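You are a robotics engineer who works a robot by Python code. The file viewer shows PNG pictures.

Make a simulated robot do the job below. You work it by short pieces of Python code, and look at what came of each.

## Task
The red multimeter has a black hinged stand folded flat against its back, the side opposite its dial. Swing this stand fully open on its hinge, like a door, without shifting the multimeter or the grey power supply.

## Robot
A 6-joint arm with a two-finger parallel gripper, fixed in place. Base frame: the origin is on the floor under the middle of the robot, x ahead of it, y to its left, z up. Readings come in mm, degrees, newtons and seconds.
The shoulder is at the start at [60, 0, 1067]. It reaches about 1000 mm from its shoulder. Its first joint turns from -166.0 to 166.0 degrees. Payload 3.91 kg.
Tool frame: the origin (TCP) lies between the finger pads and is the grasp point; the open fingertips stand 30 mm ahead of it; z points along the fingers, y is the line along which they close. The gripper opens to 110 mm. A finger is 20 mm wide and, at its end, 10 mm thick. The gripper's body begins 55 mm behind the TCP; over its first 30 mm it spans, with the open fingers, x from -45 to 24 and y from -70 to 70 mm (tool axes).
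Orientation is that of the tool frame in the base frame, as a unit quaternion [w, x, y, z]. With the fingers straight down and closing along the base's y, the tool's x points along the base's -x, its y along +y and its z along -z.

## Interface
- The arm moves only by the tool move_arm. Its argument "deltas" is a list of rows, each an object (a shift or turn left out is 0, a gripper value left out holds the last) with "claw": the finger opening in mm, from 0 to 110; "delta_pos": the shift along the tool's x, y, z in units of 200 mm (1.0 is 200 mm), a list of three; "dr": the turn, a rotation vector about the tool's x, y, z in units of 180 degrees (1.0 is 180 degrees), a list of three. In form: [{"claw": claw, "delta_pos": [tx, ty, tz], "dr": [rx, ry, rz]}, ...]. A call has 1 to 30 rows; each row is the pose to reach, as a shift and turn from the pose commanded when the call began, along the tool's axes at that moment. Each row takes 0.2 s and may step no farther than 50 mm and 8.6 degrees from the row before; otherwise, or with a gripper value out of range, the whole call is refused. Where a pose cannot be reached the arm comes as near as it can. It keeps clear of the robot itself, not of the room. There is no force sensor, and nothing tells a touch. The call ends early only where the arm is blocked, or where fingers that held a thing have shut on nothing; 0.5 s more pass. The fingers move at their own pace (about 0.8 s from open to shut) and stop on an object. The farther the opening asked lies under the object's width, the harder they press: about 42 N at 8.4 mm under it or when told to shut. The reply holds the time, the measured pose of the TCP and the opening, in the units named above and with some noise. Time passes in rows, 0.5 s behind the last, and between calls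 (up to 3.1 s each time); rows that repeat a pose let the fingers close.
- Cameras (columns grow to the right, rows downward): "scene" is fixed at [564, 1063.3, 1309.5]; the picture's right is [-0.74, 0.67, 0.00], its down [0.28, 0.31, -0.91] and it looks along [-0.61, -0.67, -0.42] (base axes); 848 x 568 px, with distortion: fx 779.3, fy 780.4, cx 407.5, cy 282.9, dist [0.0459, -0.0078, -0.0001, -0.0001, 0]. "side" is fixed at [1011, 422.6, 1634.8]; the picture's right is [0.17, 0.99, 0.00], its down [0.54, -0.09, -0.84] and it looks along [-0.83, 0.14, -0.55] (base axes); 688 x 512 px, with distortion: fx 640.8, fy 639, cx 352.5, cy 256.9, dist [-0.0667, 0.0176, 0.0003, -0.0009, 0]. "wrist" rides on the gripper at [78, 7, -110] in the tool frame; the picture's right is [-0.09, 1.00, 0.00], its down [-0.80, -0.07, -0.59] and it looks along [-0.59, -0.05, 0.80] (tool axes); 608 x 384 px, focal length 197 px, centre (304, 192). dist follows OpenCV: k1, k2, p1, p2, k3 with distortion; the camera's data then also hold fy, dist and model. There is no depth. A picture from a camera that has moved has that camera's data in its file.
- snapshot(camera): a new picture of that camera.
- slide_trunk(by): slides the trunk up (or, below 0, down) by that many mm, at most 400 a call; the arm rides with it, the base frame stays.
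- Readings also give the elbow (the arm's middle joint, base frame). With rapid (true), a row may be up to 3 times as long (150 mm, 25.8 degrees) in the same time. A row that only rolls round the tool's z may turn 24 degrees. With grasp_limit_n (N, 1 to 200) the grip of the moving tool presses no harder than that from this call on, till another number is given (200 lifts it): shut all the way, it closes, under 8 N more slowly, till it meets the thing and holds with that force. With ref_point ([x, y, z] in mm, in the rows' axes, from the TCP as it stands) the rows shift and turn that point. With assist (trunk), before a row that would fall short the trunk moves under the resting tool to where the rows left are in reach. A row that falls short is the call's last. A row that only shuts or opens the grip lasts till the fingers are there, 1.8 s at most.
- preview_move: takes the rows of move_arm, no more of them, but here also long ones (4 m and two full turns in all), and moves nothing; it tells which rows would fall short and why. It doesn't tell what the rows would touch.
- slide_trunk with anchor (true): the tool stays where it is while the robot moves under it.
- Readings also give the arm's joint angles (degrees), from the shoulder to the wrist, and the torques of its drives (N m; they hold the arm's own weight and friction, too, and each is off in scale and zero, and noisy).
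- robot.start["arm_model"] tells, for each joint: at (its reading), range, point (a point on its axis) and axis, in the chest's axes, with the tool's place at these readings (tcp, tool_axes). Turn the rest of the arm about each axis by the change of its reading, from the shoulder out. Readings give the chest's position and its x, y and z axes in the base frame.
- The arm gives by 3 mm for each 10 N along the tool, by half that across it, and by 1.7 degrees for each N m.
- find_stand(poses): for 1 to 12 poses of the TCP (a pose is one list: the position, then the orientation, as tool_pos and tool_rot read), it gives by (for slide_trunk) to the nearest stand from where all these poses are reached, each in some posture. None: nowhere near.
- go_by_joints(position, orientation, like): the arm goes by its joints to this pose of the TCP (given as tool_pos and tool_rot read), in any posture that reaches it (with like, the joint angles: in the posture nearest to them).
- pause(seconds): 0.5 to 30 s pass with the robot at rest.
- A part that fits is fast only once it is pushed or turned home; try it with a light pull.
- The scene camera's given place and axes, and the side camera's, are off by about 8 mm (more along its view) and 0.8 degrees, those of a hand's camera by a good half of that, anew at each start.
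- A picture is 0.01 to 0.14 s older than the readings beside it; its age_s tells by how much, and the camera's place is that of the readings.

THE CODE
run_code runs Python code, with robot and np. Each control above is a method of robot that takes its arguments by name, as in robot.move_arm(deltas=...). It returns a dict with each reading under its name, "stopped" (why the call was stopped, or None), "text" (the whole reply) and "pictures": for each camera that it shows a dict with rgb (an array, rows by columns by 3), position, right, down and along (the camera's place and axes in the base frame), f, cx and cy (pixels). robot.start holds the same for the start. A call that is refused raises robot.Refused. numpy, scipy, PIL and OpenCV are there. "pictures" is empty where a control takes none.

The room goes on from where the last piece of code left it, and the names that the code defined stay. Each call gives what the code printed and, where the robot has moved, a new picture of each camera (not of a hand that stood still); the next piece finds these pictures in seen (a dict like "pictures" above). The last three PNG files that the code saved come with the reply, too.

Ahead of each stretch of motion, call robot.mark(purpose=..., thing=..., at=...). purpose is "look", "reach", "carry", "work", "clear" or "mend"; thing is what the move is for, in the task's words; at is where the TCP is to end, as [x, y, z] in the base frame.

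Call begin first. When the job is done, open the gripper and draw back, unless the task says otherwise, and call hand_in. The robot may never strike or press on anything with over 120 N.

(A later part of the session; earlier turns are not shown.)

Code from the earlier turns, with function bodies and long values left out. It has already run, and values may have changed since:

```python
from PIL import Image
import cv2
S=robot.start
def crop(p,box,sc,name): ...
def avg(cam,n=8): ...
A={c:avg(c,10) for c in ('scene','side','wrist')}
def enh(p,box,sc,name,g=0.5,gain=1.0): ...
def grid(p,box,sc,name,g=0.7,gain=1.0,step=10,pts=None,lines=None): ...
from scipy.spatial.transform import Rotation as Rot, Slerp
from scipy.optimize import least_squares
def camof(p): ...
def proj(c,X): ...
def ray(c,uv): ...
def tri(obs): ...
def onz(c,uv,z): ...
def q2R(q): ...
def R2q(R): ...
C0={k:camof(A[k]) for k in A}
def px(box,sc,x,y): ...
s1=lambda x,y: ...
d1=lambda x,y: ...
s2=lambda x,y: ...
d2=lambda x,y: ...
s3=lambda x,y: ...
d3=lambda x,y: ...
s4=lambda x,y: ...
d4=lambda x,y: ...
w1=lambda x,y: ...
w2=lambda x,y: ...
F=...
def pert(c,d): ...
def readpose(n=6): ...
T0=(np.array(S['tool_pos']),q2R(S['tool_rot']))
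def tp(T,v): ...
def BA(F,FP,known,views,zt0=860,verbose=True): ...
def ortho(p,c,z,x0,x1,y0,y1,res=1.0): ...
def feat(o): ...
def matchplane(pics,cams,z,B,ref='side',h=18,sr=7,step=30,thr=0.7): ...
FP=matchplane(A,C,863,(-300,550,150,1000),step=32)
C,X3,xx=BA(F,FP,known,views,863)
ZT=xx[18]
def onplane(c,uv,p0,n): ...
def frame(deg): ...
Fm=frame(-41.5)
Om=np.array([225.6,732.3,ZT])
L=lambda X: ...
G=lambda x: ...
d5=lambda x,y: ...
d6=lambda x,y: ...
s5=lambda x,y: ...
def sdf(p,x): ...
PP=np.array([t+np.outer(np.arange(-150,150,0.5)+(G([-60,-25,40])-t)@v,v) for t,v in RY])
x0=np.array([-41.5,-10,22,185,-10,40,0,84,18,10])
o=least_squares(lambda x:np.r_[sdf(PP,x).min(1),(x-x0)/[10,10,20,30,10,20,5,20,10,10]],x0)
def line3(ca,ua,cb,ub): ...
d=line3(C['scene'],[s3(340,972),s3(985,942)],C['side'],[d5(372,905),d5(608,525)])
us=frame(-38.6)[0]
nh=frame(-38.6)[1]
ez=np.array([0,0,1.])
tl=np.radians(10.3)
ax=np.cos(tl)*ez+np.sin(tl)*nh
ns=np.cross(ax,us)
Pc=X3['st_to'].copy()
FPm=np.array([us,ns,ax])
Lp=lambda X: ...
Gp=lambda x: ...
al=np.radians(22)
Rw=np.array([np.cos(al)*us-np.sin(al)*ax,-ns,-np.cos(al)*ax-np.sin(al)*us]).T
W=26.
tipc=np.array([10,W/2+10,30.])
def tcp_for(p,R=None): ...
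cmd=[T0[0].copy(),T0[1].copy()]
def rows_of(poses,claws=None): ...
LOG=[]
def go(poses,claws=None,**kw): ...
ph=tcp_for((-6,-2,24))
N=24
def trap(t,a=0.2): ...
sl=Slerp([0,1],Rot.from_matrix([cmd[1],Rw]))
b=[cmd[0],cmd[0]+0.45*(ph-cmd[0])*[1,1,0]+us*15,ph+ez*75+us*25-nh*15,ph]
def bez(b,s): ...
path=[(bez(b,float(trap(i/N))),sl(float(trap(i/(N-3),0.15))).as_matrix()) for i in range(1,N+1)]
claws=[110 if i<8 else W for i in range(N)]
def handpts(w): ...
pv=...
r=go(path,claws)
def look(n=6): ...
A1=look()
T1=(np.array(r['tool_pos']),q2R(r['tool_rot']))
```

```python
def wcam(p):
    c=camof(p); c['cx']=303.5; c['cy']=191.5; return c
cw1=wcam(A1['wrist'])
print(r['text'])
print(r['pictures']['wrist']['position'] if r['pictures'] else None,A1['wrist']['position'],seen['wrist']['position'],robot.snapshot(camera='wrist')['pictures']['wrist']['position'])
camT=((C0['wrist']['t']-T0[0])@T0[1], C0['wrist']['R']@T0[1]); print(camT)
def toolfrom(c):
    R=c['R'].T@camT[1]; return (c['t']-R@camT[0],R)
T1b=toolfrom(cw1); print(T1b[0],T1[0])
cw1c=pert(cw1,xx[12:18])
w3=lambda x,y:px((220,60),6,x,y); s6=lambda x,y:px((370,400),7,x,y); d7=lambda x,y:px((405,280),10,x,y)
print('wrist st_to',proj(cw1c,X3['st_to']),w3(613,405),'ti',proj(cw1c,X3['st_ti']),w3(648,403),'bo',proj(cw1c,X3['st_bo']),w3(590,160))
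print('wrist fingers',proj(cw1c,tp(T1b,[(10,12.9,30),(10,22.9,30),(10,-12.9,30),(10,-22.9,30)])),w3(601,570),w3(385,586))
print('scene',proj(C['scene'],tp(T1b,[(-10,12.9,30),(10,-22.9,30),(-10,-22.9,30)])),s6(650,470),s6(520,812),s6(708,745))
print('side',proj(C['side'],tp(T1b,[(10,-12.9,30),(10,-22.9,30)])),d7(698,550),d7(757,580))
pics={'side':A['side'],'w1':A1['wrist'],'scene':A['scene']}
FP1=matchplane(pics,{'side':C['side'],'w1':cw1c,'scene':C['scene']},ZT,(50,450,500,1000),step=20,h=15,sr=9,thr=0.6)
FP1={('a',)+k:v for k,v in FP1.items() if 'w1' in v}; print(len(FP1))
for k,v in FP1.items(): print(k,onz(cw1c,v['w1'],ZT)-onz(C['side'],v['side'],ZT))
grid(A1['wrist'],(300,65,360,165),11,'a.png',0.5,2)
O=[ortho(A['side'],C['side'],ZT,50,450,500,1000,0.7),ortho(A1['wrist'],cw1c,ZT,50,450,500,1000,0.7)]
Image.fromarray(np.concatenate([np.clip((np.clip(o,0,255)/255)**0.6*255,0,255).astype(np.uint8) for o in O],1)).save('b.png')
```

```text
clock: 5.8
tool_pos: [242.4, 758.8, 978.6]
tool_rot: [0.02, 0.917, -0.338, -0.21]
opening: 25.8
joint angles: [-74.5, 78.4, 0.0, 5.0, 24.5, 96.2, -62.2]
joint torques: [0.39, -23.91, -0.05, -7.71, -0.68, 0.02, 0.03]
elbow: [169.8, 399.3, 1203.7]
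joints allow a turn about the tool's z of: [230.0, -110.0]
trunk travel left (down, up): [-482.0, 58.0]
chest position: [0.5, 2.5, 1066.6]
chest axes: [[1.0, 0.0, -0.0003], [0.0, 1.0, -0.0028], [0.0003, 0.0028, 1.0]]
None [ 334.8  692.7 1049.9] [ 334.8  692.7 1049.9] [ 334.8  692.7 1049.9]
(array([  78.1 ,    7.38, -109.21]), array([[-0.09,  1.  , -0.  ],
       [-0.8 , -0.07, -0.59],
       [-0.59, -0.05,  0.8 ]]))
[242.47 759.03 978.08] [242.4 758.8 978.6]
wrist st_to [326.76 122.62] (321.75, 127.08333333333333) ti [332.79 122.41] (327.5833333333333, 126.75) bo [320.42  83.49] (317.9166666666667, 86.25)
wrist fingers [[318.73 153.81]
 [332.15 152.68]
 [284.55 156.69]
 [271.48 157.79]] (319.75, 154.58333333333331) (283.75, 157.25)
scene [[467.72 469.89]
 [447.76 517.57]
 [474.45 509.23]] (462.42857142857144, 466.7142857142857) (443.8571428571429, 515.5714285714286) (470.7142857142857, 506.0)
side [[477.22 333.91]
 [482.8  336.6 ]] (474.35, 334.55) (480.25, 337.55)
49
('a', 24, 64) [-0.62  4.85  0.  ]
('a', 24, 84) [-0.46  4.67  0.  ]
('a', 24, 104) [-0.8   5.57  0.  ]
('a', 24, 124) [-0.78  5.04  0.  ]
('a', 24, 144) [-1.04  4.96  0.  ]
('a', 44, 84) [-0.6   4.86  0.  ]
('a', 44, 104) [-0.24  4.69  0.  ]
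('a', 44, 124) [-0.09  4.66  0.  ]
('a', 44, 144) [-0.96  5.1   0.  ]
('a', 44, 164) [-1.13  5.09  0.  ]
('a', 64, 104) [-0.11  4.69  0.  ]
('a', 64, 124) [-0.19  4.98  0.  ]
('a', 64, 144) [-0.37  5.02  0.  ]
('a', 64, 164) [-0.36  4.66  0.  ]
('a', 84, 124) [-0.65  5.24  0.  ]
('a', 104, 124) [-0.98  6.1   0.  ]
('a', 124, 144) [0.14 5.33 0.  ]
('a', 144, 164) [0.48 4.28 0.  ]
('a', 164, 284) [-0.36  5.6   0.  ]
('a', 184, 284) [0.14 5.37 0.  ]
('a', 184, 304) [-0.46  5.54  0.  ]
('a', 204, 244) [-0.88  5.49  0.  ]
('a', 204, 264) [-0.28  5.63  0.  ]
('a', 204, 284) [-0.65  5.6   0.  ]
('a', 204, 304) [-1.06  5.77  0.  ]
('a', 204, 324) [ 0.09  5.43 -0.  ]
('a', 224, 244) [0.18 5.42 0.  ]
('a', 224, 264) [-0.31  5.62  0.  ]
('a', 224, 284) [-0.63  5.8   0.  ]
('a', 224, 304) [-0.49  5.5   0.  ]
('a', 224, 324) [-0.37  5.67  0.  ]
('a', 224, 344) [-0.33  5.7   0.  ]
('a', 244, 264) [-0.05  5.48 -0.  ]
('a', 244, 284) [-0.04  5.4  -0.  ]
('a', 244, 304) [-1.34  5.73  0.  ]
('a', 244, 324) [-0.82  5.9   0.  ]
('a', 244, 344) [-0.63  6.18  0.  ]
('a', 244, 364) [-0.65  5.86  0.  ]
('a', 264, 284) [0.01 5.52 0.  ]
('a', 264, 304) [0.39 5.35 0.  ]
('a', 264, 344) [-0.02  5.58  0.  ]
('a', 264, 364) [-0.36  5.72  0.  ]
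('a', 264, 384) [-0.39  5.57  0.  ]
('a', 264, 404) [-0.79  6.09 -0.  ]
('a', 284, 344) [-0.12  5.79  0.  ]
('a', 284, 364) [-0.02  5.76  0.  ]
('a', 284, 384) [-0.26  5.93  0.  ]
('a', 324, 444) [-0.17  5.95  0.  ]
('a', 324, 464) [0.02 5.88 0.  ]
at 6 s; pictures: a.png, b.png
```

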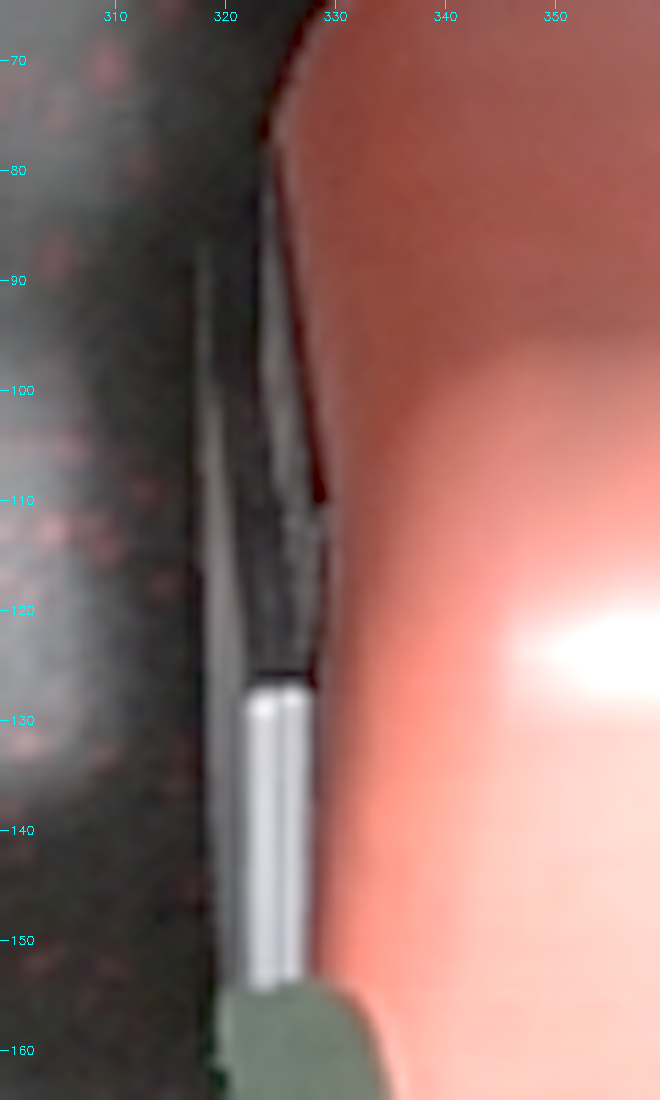

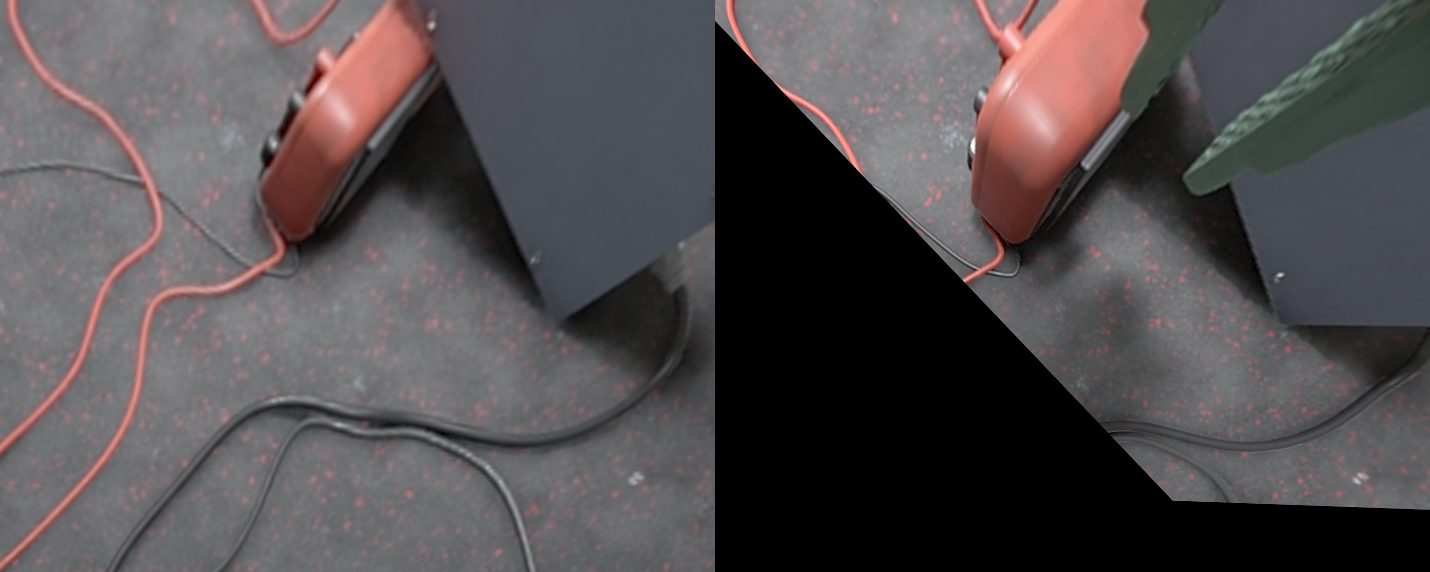

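```python
def wfrom(T,d):
    c=dict(C0['wrist']); c['R']=camT[1]@T[1].T; c['t']=T[0]+T[1]@camT[0]; return pert(c,d)
F2={k:dict(v) for k,v in F.items() if k not in('f+','f-')}
w4=lambda x,y:px((300,65),11,x,y)
F2['st_to']=dict(scene=s5(527,340),side=d5(522,508),w1=w4(245,686))
F2['st_ti']=dict(scene=s5(513,262),side=d5(463,497),w1=w4(311,683))
F2['st_bo']=dict(scene=s5(518,1003),side=d5(368,912),w1=w4(208,238))
FP2=dict(FP); FP2.update(FP1)
K0=[('scene',(-10,65,30),s4(598,1087),1.0),('scene',(10,65,30),s4(678,1066),1.0),('scene',(-10,55,30),s4(565,1078),1.0),('scene',(-10,-55,30),s4(225,959),1.0),('scene',(10,-55,30),s4(301,943),1.0),('side',(-10,60,30),d4(956,894),0.7),('side',(-10,-60,30),d4(306,948),0.7),
('wrist',(10,-55,30),w1(361,250),1.0),('wrist',(-10,-55,30),w1(390,330),1.0),('wrist',(10,55,30),w1(945,201),1.0),('wrist',(-10,55,30),w1(936,288),1.0)]
K1=[('scene',(-10,12.9,30),s6(651,470),1.0),('scene',(10,-22.9,30),s6(518,815),1.0),('scene',(-10,-22.9,30),s6(712,750),1.0),('side',(10,-12.9,30),d7(698,550),0.7),('side',(10,-22.9,30),d7(757,580),0.7),('w1',(10,12.9,30),w3(600,568),1),('w1',(10,-12.9,30),w3(386,584),1)]
def BA2(F,FP):
    names=list(F); pn=list(FP); cs0=dict(C); cs0['w1']=cw1c
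    X0=[tri([(cs0[c],uv) for c,uv in F[k].items()])[0] for k in names]
    Y0=[np.mean([onz(cs0[c],uv,ZT)[:2] for c,uv in FP[k].items()],0) for k in pn]
    x0=np.concatenate([xx[:19],np.zeros(6),np.ravel(X0),np.ravel(Y0)])
    ob={v:([i for i,k in enumerate(names) if v in F[k]],np.array([F[k][v] for k in names if v in F[k]]).reshape(-1,2),[i for i,k in enumerate(pn) if v in FP[k]],np.array([FP[k][v] for k in pn if v in FP[k]]).reshape(-1,2)) for v in cs0}
    def unpack(x):
        Ta=(T0[0]+x[19:22],Rot.from_rotvec(np.radians(x[22:25])).as_matrix()@T0[1])
        cs={'scene':pert(C0['scene'],x[:6]),'side':pert(C0['side'],x[6:12]),'wrist':wfrom(Ta,x[12:18]),'w1':wfrom(T1b,x[12:18])}
        X=x[25:25+3*len(names)].reshape(-1,3); Y=x[25+3*len(names):].reshape(-1,2); Y=np.c_[Y,np.full(len(Y),x[18])]
        return cs,X,Y,Ta
    def res(x):
        cs,X,Y,Ta=unpack(x)
        r=[x[0:6]/[5,5,10,.5,.5,.5],x[6:12]/[5,5,10,.5,.5,.5],x[12:18]/[3,3,5,.3,.3,.3],x[19:25]/[2.5,2.5,2.5,.2,.2,.2]]
        for v,(i,u,j,w) in ob.items():
            if len(i): r.append((proj(cs[v],X[i])-u).ravel()/0.6)
            if len(j): r.append((proj(cs[v],Y[j])-w).ravel()/0.3)
        for T,K in((Ta,K0),(T1b,K1)):
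            for v,Xk,uv,s in K: r.append((proj(cs[v],tp(T,Xk))-uv)/s)
        return np.concatenate(r)
    o=least_squares(res,x0,loss='soft_l1',f_scale=2,x_scale='jac')
    cs,X,Y,Ta=unpack(o.x)
    print('cams',o.x[:18].reshape(3,6),'zt',o.x[18],'T0',o.x[19:25],'cost',o.cost)
    for k,Xk in zip(names,X): print(k,Xk,np.array([proj(cs[c],Xk)-uv for c,uv in F[k].items()]).ravel())
    for T,K in((Ta,K0),(T1b,K1)): print([(v,(proj(cs[v],tp(T,Xk))-uv).round(1).tolist()) for v,Xk,uv,s in K])
    return cs,dict(zip(names,X)),o.x
C2,X4,x2=BA2(F2,FP2)
```

```text
cams [[ 11.06  -7.32 -18.07  -0.26  -0.26  -0.31]
 [  2.47   1.86  10.59   0.21  -0.27   0.09]
 [  0.76  -0.08   4.19  -0.13   0.25  -0.13]] zt 860.4343907398408 T0 [ 0.28  4.03  0.79 -0.   -0.04  0.06] cost 39.80027349738335
bk_tip [235.22 429.87 867.74] [-0.07  0.11  0.08 -0.24 -0.16 -0.01]
bk_nose [248.38 417.55 867.39] [-0.08  0.18 -0.08 -0.3 ]
bk_ring [267.79 398.2  866.68] [ 0.29  0.08 -0.26  0.14  0.06  0.53]
rd_nose [280.38 456.38 867.87] [ 0.17 -0.03  0.27  0.09 -0.54  0.3 ]
rd_ring [299.77 437.5  868.02] [ 0.15 -0.27  0.07  0.54  0.09  0.03]
rd_end [355.31 382.48 866.47] [ 0.01 -0.02  0.01  0.03]
plug [399.98 473.73 866.  ] [ 0.11 -0.23  0.16  0.43]
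scr1 [ 198.34  790.82 1059.35] [ 0.07 -0.16  0.04  0.44]
scr2 [175.7  761.61 952.52] [-0.16  0.35 -0.16 -1.1 ]
psu_tl [ 203.23  796.98 1095.63] [ 0.03 -0.07  0.01  0.18]
psu_tr [ 140.7   846.29 1095.92] [ 0.02 -0.04  0.    0.12]
st_to [226.04 737.06 925.08] [-0.08  0.07 -0.51  0.32 -0.06  0.33]
st_ti [223.34 733.09 926.36] [-0.13  0.25  0.09 -0.42  0.15  0.02]
st_bo [217.77 728.59 867.5 ] [-0.09 -0.11 -1.13  0.63 -0.35  0.51]
gs1 [  68.47  405.56 1162.28] [-0.01  0.02  0.   -0.03]
gs2 [  68.02  384.87 1162.81] [ 0. -0. -0.  0.]
[('scene', [-0.5, 0.4]), ('scene', [0.2, 0.3]), ('scene', [-0.7, -0.1]), ('scene', [-0.7, -0.2]), ('scene', [0.3, -0.6]), ('side', [-0.0, -0.1]), ('side', [0.2, 0.0]), ('wrist', [0.4, -0.7]), ('wrist', [0.7, 0.8]), ('wrist', [-0.5, -0.7]), ('wrist', [-1.3, 0.8])]
[('scene', [0.9, 0.9]), ('scene', [-0.1, -1.2]), ('scene', [-1.4, -0.2]), ('side', [0.1, -0.1]), ('side', [-0.3, -0.4]), ('w1', [-1.1, -0.3]), ('w1', [0.5, -0.1])]
at 6 s; pictures: none, as the robot has not moved
```

```python
C=C2; ZT=x2[18]; dW=x2[12:18]
tl=np.radians(11.5); ax=np.cos(tl)*ez+np.sin(tl)*nh; ns=np.cross(ax,us); Pc=X4['st_to'].copy()+[0,0,0.1]; FPm=np.array([us,ns,ax])
print(Lp(X4['st_ti']),Lp(X4['st_bo']),'finger corner now',Lp(tp(T1b,tipc)))
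AM=S['arm_model']
def fk(q,chest=np.array([0.5,2.5,1066.6]),CA=np.array([[1.0,0,-0.0003],[0,1,-0.0028],[0.0003,0.0028,1]]).T):
    R=np.eye(3);t=np.zeros(3)
    for i in range(7):
        a=np.array(AM['axis'][i]);p=np.array(AM['point'][i])
        Ri=Rot.from_rotvec(a*np.radians(q[i]-AM['at'][i])).as_matrix()
        t=t+R@(p-Ri@p);R=R@Ri
    return chest+CA@(R@np.array(AM['tcp'])+t),CA@R@np.array(AM['tool_axes']).T
print(fk(r['joint angles'])[0],r['tool_pos'])
def ik(p,R,q0):
    def f(x):
        q=np.insert(x,2,0);a,b=fk(q);return np.r_[a-p,200*Rot.from_matrix(b.T@R).as_rotvec()]
    o=least_squares(f,np.delete(np.array(q0,float),2));return np.insert(o.x,2,0),round(float(np.linalg.norm(o.fun)),1)
def ori(beta,alpha=22,yaw=0):
    b=np.radians(beta);a=np.radians(alpha);up=np.cos(b)*ez+np.sin(b)*nh;n=np.cross(up,us)
    return Rot.from_rotvec(ez*np.radians(yaw)).as_matrix()@np.array([np.cos(a)*us-np.sin(a)*up,-n,-np.cos(a)*up-np.sin(a)*us]).T
q0=[-74,72,0,20,20,85,-62]
for be in(5,0,-5,-10,-15):
    R=ori(be)
    print(be,[ (ik(tcp_for(p,R),R,q0)[0][3].round(1).item(),ik(tcp_for(p,R),R,q0)[1]) for p in[(-6,-4,0),(-8,16,0),(-10,40,-20),(-25,60,-20)]])
# gap between plate and meter from the wrist picture
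for uv in [w4(318,690),w4(316,900),w4(322,505)]: print(Lp(onplane(C['w1'],uv,Pc,ax)),Lp(onplane(C['w1'],uv,Gp((0,0,-5)),ax)))
for uv in [w4(245,700),w4(250,980),w4(309,700),w4(303,980)]: print('top edge',Lp(onplane(C['w1'],uv,Pc,ax)))
for uv in [s3(349,594),s3(940,566),s3(343,549),s3(935,523)]: print('sc top',Lp(onplane(C['scene'],uv,Pc,ax)))
X,e=tri([(C['scene'],s5(330,328)),(C['w1'],w4(318,508))]);print('pad',Lp(X),e)
```

```text
[ 0.37 -4.92  0.21] [ -1.18  -0.05 -58.87] finger corner now [-2.87 -6.01 25.27]
[244.38 756.72 978.61] [242.4, 758.8, 978.6]
5 [(17.3, 0.0), (7.0, 0.0), (-9.9, 0.0), (-18.4, 14.7)]
0 [(25.0, 0.0), (17.0, 0.0), (7.6, 0.0), (-18.0, 2.5)]
-5 [(31.8, 0.0), (24.9, 0.0), (17.7, 0.0), (4.1, 0.0)]
-10 [(37.8, 0.0), (31.8, 0.0), (25.6, 0.0), (15.3, 0.0)]
-15 [(43.4, 0.0), (37.9, 0.0), (32.4, 0.0), (23.7, 0.0)]
[-0.47 -5.35  0.  ] [-4.79 -5.84 -5.  ]
[-22.    -5.69   0.  ] [-27.18  -6.19  -5.  ]
[15.11 -5.25  0.  ] [11.39 -5.74 -5.  ]
top edge [-0.88 -0.02 -0.  ]
top edge [-31.02  -0.28  -0.  ]
top edge [-1.33 -4.71 -0.  ]
top edge [-31.47  -4.79   0.  ]
sc top [-0.06  0.03  0.  ]
sc top [-57.68  -0.15  -0.  ]
sc top [ 0.02 -5.38  0.  ]
sc top [-58.08  -5.34   0.  ]
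pad [10.44 -5.69 -5.65] [array([-0.19,  0.27]), array([0.2 , 0.27])]
at 6 s; pictures: none, as the robot has not moved
```

```python
cmd[0]=0.5*(T1b[0]+T1[0])
p0=Lp(tp(cmd,tipc)); p1=np.array([-6,-3.6,3.5]); print(p0)
R1=ori(1); sl=Slerp([0,1],Rot.from_matrix([cmd[1],R1])); N=6; path=[]
for i in range(1,N+1):
    s=float(trap(i/N,0.3)); s2_=float(trap(i/(N-2),0.3)); R=sl(s).as_matrix()
    p=p0+(p1-p0)*[s,s2_,s]; path.append((tcp_for(p,R),R))
r=go(path)
A2=look(); T2=toolfrom(wcam(A2['wrist'])); print('corner by readings',Lp(tp(T2,tipc)))
grid(A2['wrist'],(290,110,370,190),12,'a.png',0.6,1.3)
grid(A2['scene'],(390,440,530,560),8,'b.png',0.6,1.3)
grid(A2['side'],(405,280,505,380),10,'c.png',0.6,1.3)
```

```text
[-2.78 -6.17 25.5 ]
stopped None pos [235.1, 754.4, 959.7] err(plate axes) [ 0.3  -1.33 -1.06] rot err [-0.06 -0.12 -0.1 ] open 25.8
 q [-76.1, 71.0, 0.0, 23.6, 21.0, 77.4, -68.4] tau [0.44, -23.03, -0.08, -7.38, -0.84, -0.15, 0.03] t 7.4 chest [0.4, 2.5, 1066.5]
corner by readings [-7.45 -3.45  2.99]
at 7 s; pictures: scene, wrist, side, a.png, b.png, c.png
```

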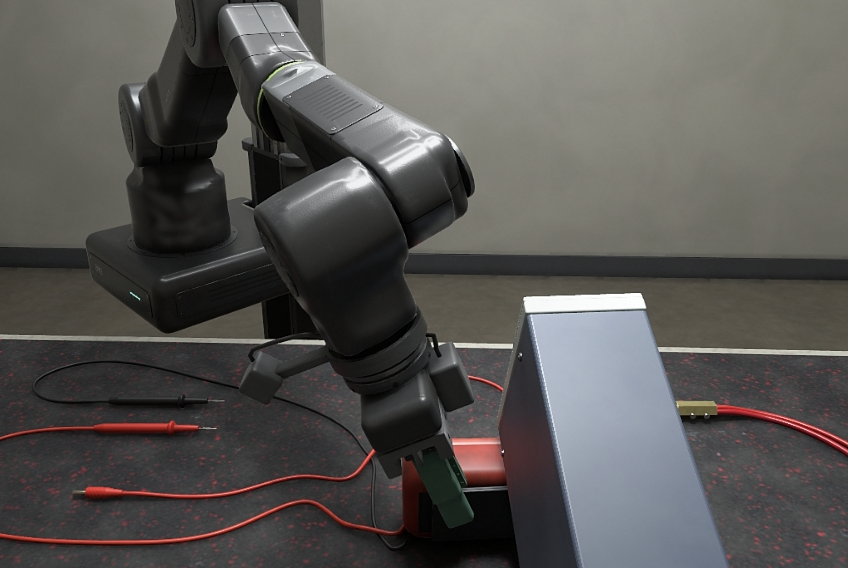

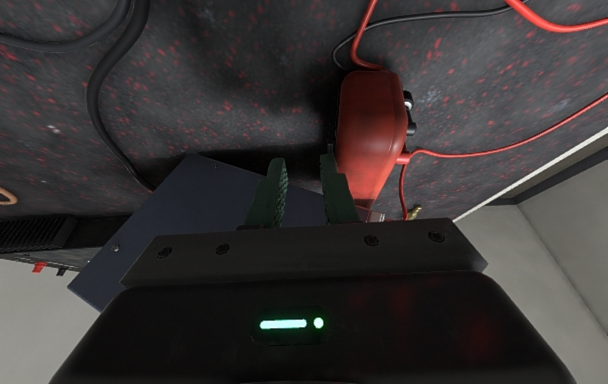

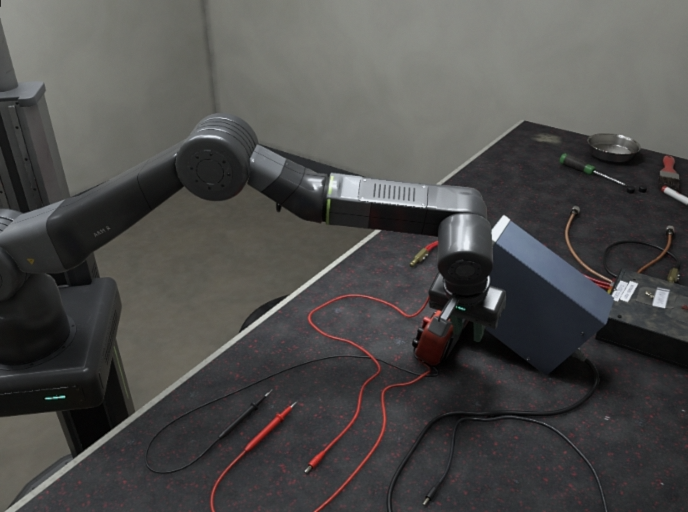

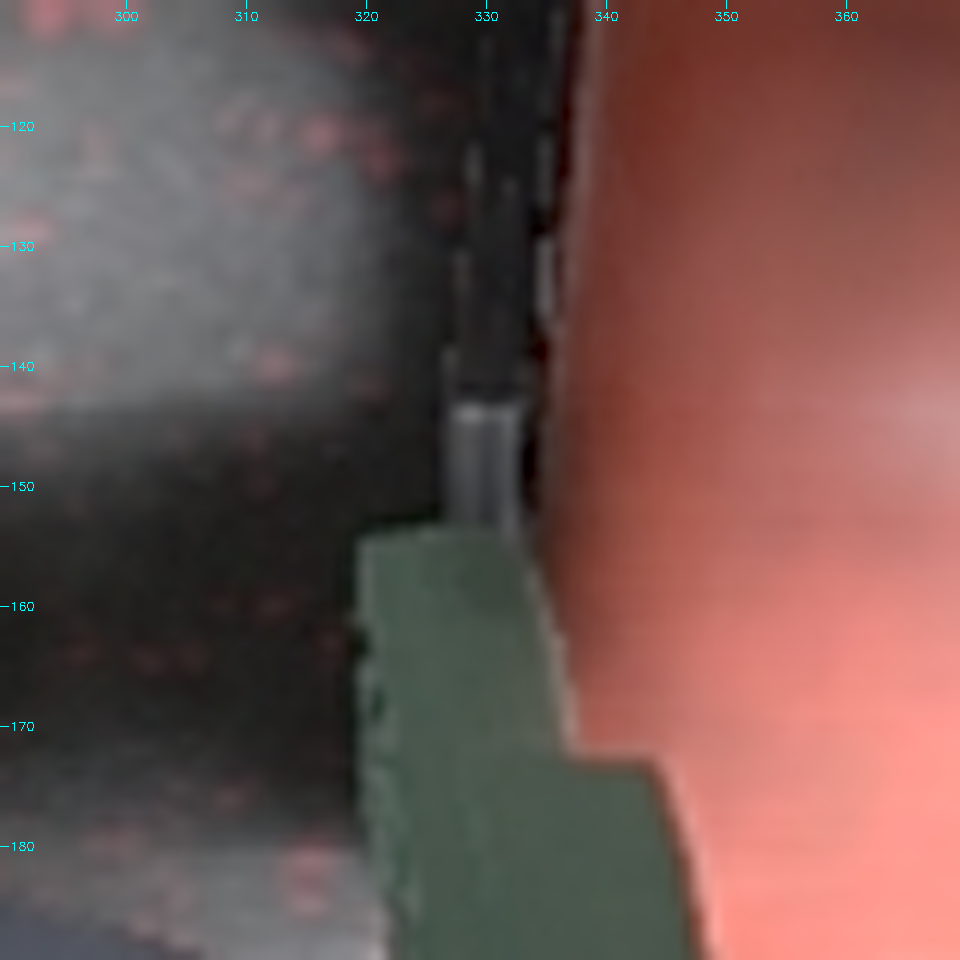

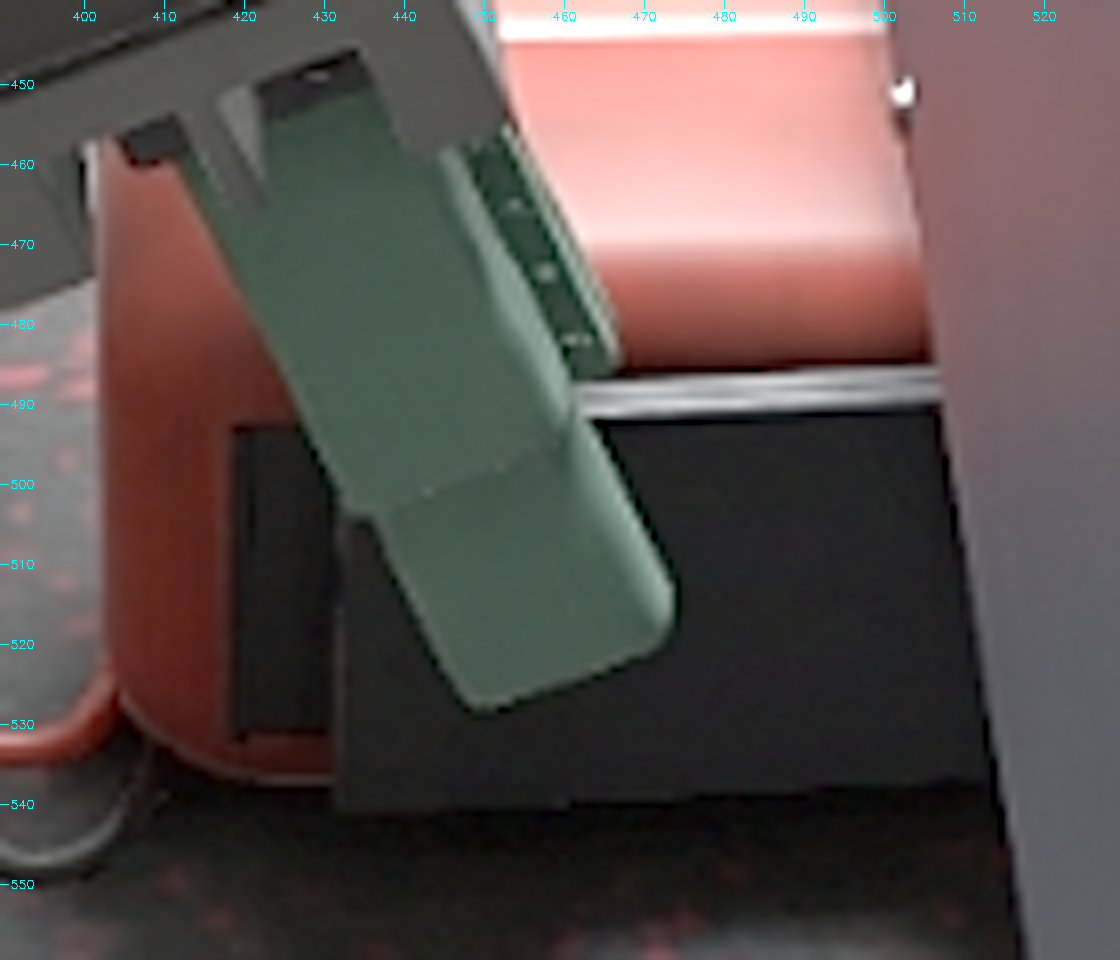

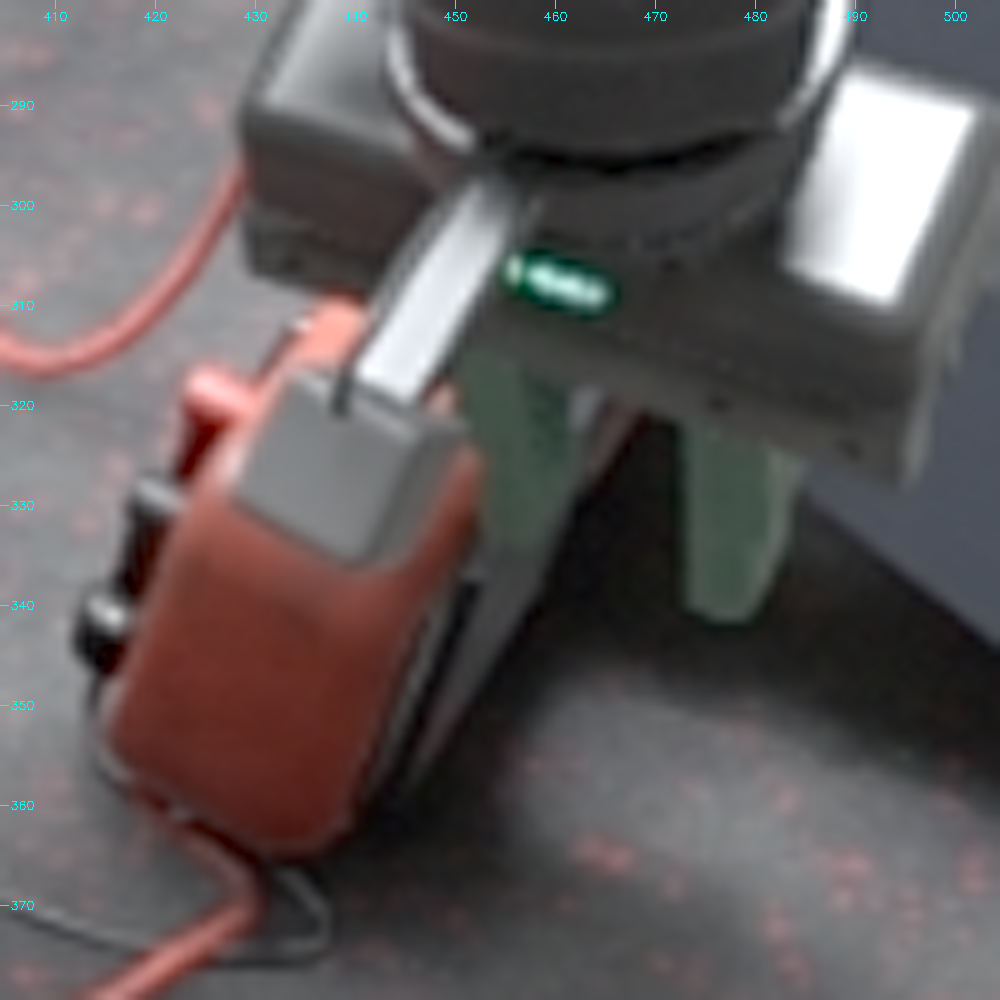

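```python
def feat2(o):
    r=(o[...,0]-0.5*(o[...,1]+o[...,2]))/(cv2.GaussianBlur(o[...,1],(0,0),5)+15)*70
    return (cv2.GaussianBlur(r,(0,0),1.2)-cv2.GaussianBlur(r,(0,0),6)).astype(np.float32)
BB=(80,420,540,980); RS=0.7
REF=ortho(A1['wrist'],C['w1'],ZT,*BB,RS); REFf=feat2(REF); REFb=feat(REF)[1]
def locate(p,T=None,verbose=True):
    T=toolfrom(wcam(p)) if T is None else T
    for it in range(2):
        c=wfrom(T,dW); o=ortho(p,c,ZT,*BB,RS); f=feat2(o); bad=feat(o)[1]; h=16; sr=7; Xs=[];U=[]
        for i in range(h+sr,f.shape[0]-h-sr-1,18):
            for j in range(h+sr,f.shape[1]-h-sr-1,18):
                if REFb[i-h:i+h+1,j-h:j+h+1].any() or bad[i-h:i+h+1,j-h:j+h+1].any(): continue
                t=REFf[i-h:i+h+1,j-h:j+h+1]
                if t.std()<1.2: continue
                m=cv2.matchTemplate(f[i-h-sr:i+h+sr+1,j-h-sr:j+h+sr+1],t,cv2.TM_CCOEFF_NORMED); a,b=np.unravel_index(m.argmax(),m.shape)
                if m[a,b]<0.85 or a in(0,2*sr) or b in(0,2*sr): continue
                da=0.5*(m[a-1,b]-m[a+1,b])/(m[a-1,b]-2*m[a,b]+m[a+1,b]); db=0.5*(m[a,b-1]-m[a,b+1])/(m[a,b-1]-2*m[a,b]+m[a,b+1])
                Xs.append([BB[0]+i*RS,BB[2]+j*RS,ZT]); U.append(proj(c,[BB[0]+(i+a-sr+da)*RS,BB[2]+(j+b-sr+db)*RS,ZT]))
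        Xs=np.array(Xs);U=np.array(U)
        mk=lambda x:(T[0]+x[:3],Rot.from_rotvec(np.radians(x[3:])).as_matrix()@T[1])
        s=least_squares(lambda x:(proj(wfrom(mk(x),dW),Xs)-U).ravel(),np.zeros(6),loss='soft_l1',f_scale=0.2); T=mk(s.x)
    if verbose: print('n',len(Xs),'rms',np.sqrt(np.mean(s.fun**2)).round(2),'corner',Lp(tp(T,tipc)))
    return T
T2v=locate(A2['wrist']); c=wfrom(T2v,dW)
w5=lambda x,y:px((290,110),12,x,y)
print(proj(c,X4['st_to']),w5(447,402),proj(c,X4['st_ti']),w5(522,399))
print('scene finger',proj(C['scene'],tp(T2v,(-10,12.9,30))),px((390,440),8,623,368))
print('finger tip pts on tool plane z=30',[ (onplane(c,uv,tp(T2v,(0,0,30)),T2v[1][:,2])-T2v[0])@T2v[1] for uv in [w5(360,537),w5(440,523),w5(490,530),w5(520,550)]])
# plate corner by the two wrist views and the scene
for a,b,s in[(w4(245,686),w5(447,402),s5(527,340)),(w4(311,683),w5(522,399),s5(513,262))]:
    X,e=tri([(C['w1'],a),(c,b),(C['scene'],s)]);print(Lp(X),np.ravel(e))
```

```text
n 164 rms 0.15 corner [-6.89 -4.31  3.04]
[326.66 142.77] (326.7916666666667, 143.04166666666666) [333.48 143.03] (333.0416666666667, 142.79166666666666)
scene finger [467.38 486.14] (467.4375, 485.5625)
finger tip pts on tool plane z=30 [array([ 9.65, 13.71, 30.  ]), array([10.14, 18.73, 30.  ]), array([ 9.38, 21.83, 30.  ]), array([ 7.83, 23.69, 30.  ])]
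[-0.04 -0.07 -0.16] [ 0.05  0.31 -0.   -0.29 -0.04  0.02]
[ 0.44 -4.78  0.32] [-0.02  0.06  0.23  0.27 -0.2   0.31]
at 7 s; pictures: none, as the robot has not moved
```

```python
def shift(ds,**kw):
    return go([(cmd[0]+np.asarray(d,float)@FPm,cmd[1]) for d in ds],**kw)
def ecc(a,b,box):
    f=lambda p:cv2.GaussianBlur(p['f32'][...,0],(0,0),0.7)[box[1]:box[3],box[0]:box[2]].copy()
    try:
        cc,M=cv2.findTransformECC(f(a),f(b),np.eye(2,3,dtype=np.float32),cv2.MOTION_TRANSLATION,(3,100,1e-5),None,1); return M[:,2].round(2).tolist(),round(cc,3)
    except Exception as e: return None
def still(An):
    for nm,c,b in[('meter foot','scene',(396,515,424,545)),('meter foot','side',(410,335,440,368)),('psu top','scene',(515,285,655,325)),('psu rear','side',(530,355,570,380))]:
        e=ecc(A[c],An[c],b); print(nm,c,None if e is None else (np.array(e[0]),e[1]))
robot.mark(purpose='work',thing='black hinged stand',at=tcp_for((-9,16,-1),cmd[1]).tolist())
r=shift([(0.2,0.2,-2),(0.3,0.4,-3.5),(0.4,0.5,-4.4)])
A3=look(); T3v=locate(A3['wrist']); print('by readings',Lp(tp(toolfrom(wcam(A3['wrist'])),tipc))); still(A2); still(A3)
grid(A3['wrist'],(290,110,370,190),12,'a.png',0.6,1.3)
grid(A3['scene'],(390,440,530,560),8,'b.png',0.6,1.3)
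```

```text
stopped None pos [236.9, 756.1, 955.8] err(plate axes) [0.24 1.35 0.  ] rot err [ 0.01 -0.26 -0.12] open 25.7
 q [-76.0, 71.2, 0.0, 23.9, 21.1, 77.0, -68.7] tau [3.38, -21.58, 0.04, -5.75, -1.45, 0.35, -0.05] t 8.2 chest [0.1, 2.5, 1066.6]
n 160 rms 0.07 corner [-6.33 -3.78  0.19]
by readings [-7.19 -1.79 -0.16]
meter foot scene (array([-0.34, -0.08]), 0.924)
meter foot side (array([0.37, 0.08]), 0.772)
psu top scene (array([ 0.02, -0.01]), 1.0)
psu rear side (array([ 0.13, -0.05]), 0.995)
meter foot scene (array([-0.37, -0.03]), 0.921)
meter foot side (array([0.41, 0.13]), 0.739)
psu top scene (array([ 0.02, -0.01]), 1.0)
psu rear side (array([ 0.14, -0.09]), 0.995)
at 8 s; pictures: scene, wrist, side, a.png, b.png
```

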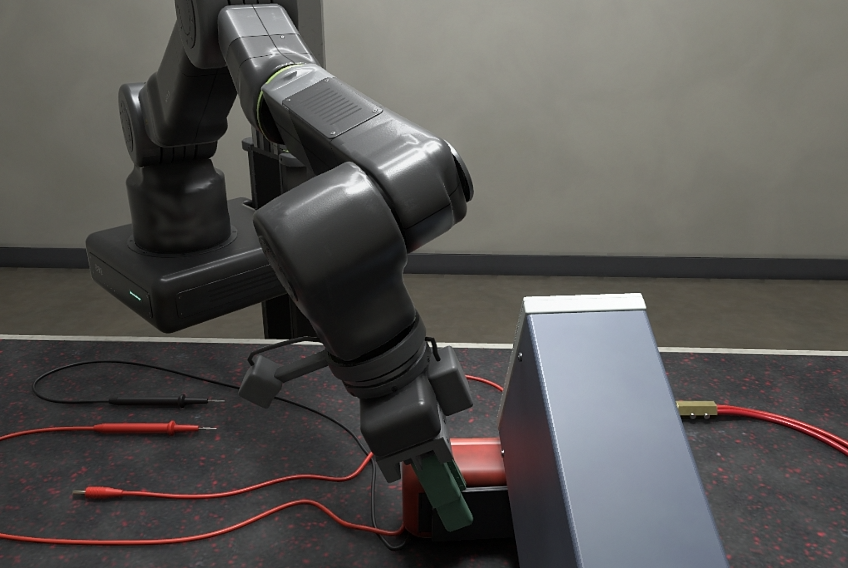

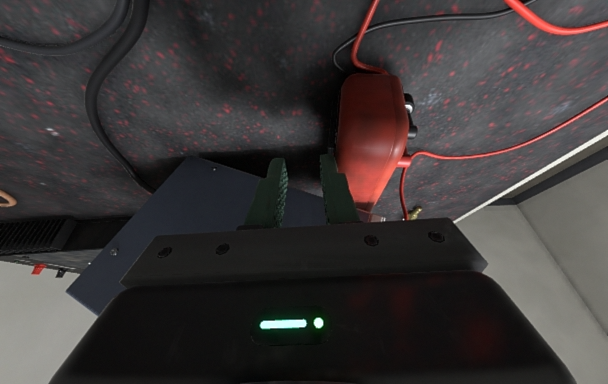

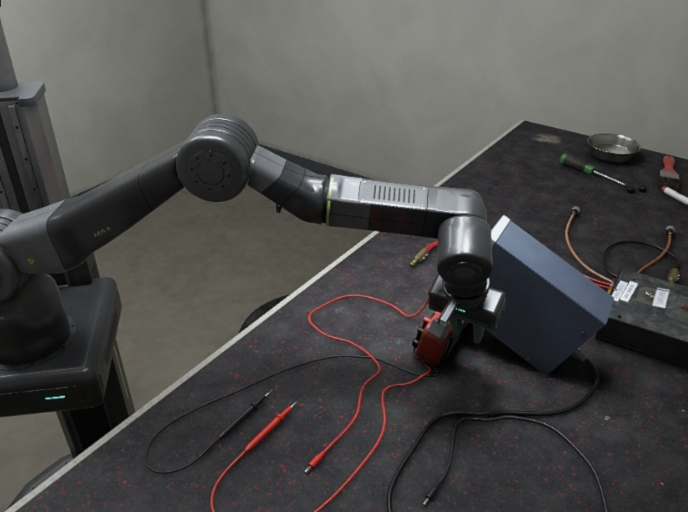

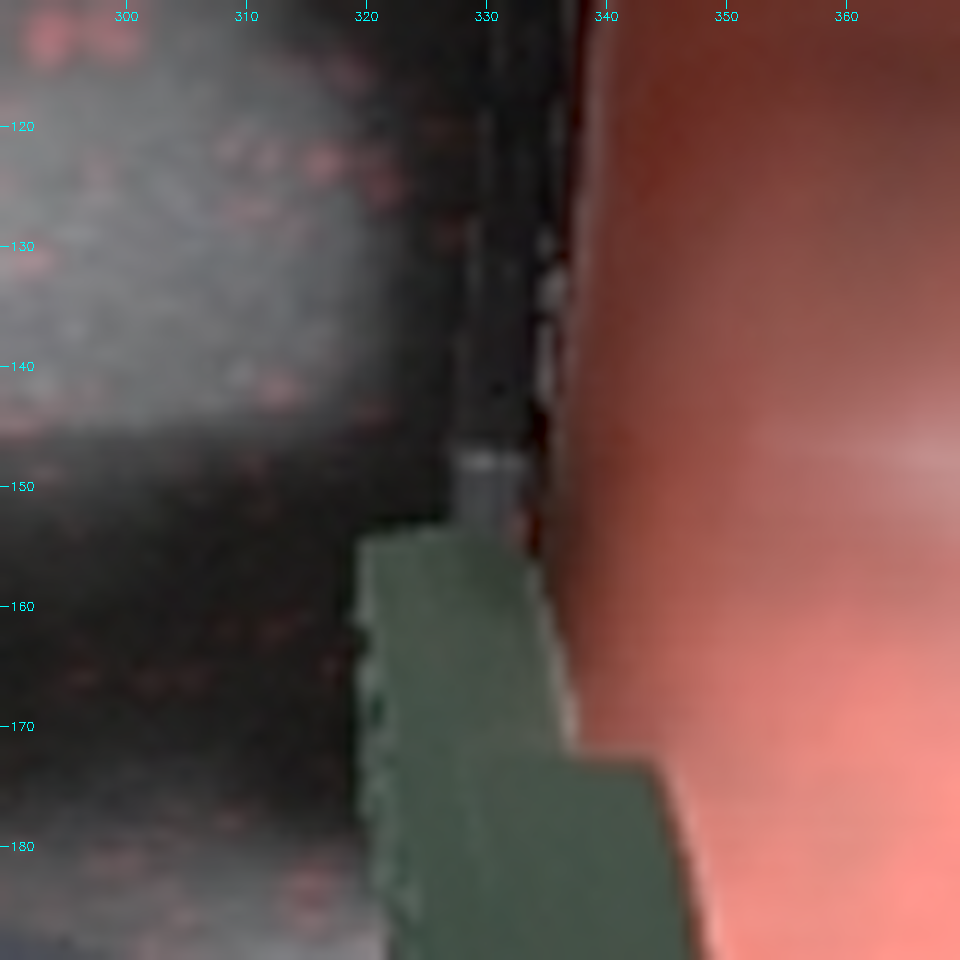

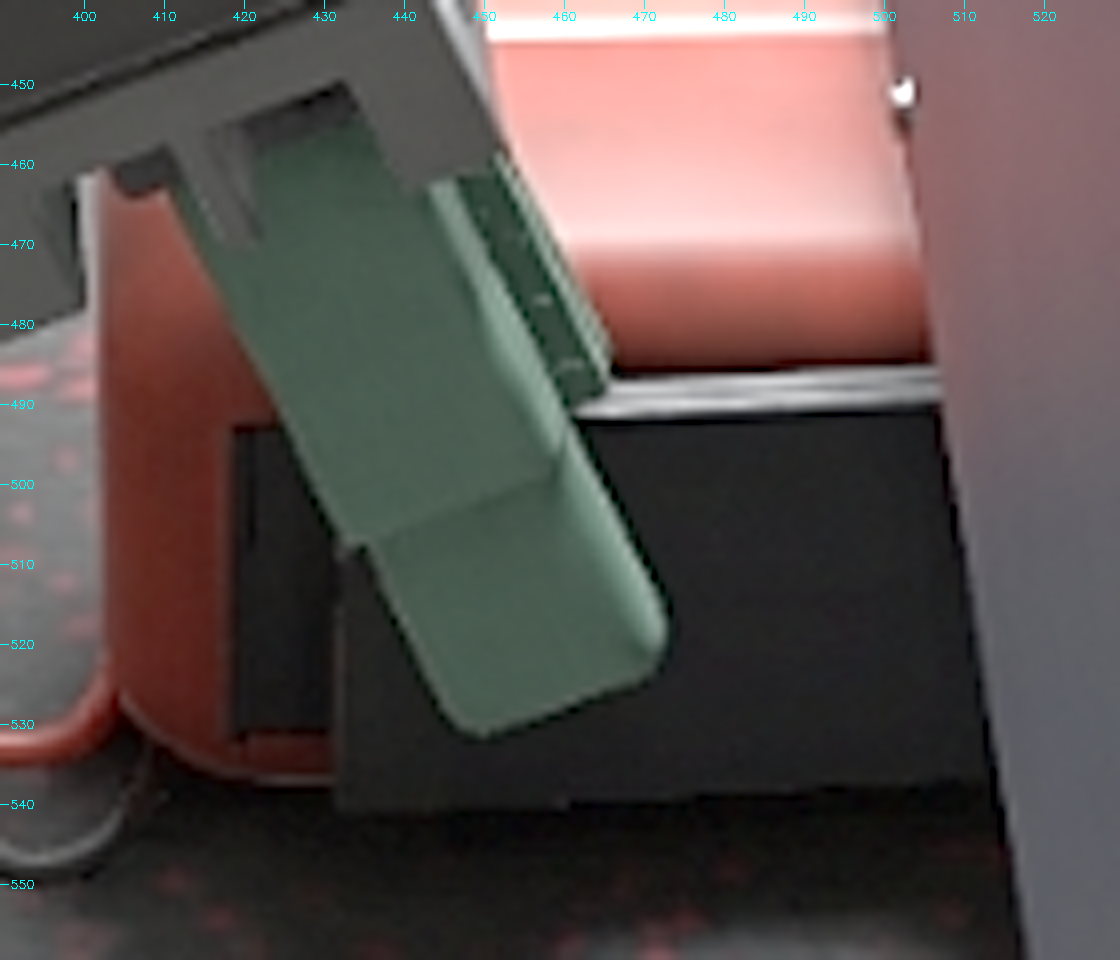

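```python
r=shift([(0,1.2,0),(-0.1,3.2,0),(-0.2,5,0)])
A4=look(); T4v=locate(A4['wrist']); still(A4)
grid(A4['wrist'],(290,110,370,190),12,'a.png',0.6,1.3)
grid(A4['scene'],(390,440,530,560),8,'b.png',0.6,1.3)
```

```text
stopped None pos [237.8, 757.3, 955.6] err(plate axes) [ 0.4  -2.14  0.11] rot err [-0.21 -0.31  0.07] open 26.4
 q [-75.8, 72.1, 0.0, 22.0, 21.1, 78.1, -68.4] tau [2.44, -21.51, 0.04, -6.62, -1.52, -0.04, 0.0] t 9.2 chest [0.1, 2.3, 1066.5]
n 160 rms 0.14 corner [-6.19 -0.18 -0.14]
meter foot scene (array([-0.4 , -0.06]), 0.917)
meter foot side (array([0.46, 0.09]), 0.742)
psu top scene (array([-0.01,  0.01]), 1.0)
psu rear side (array([ 0.17, -0.08]), 0.995)
at 9 s; pictures: scene, wrist, side, a.png, b.png
```

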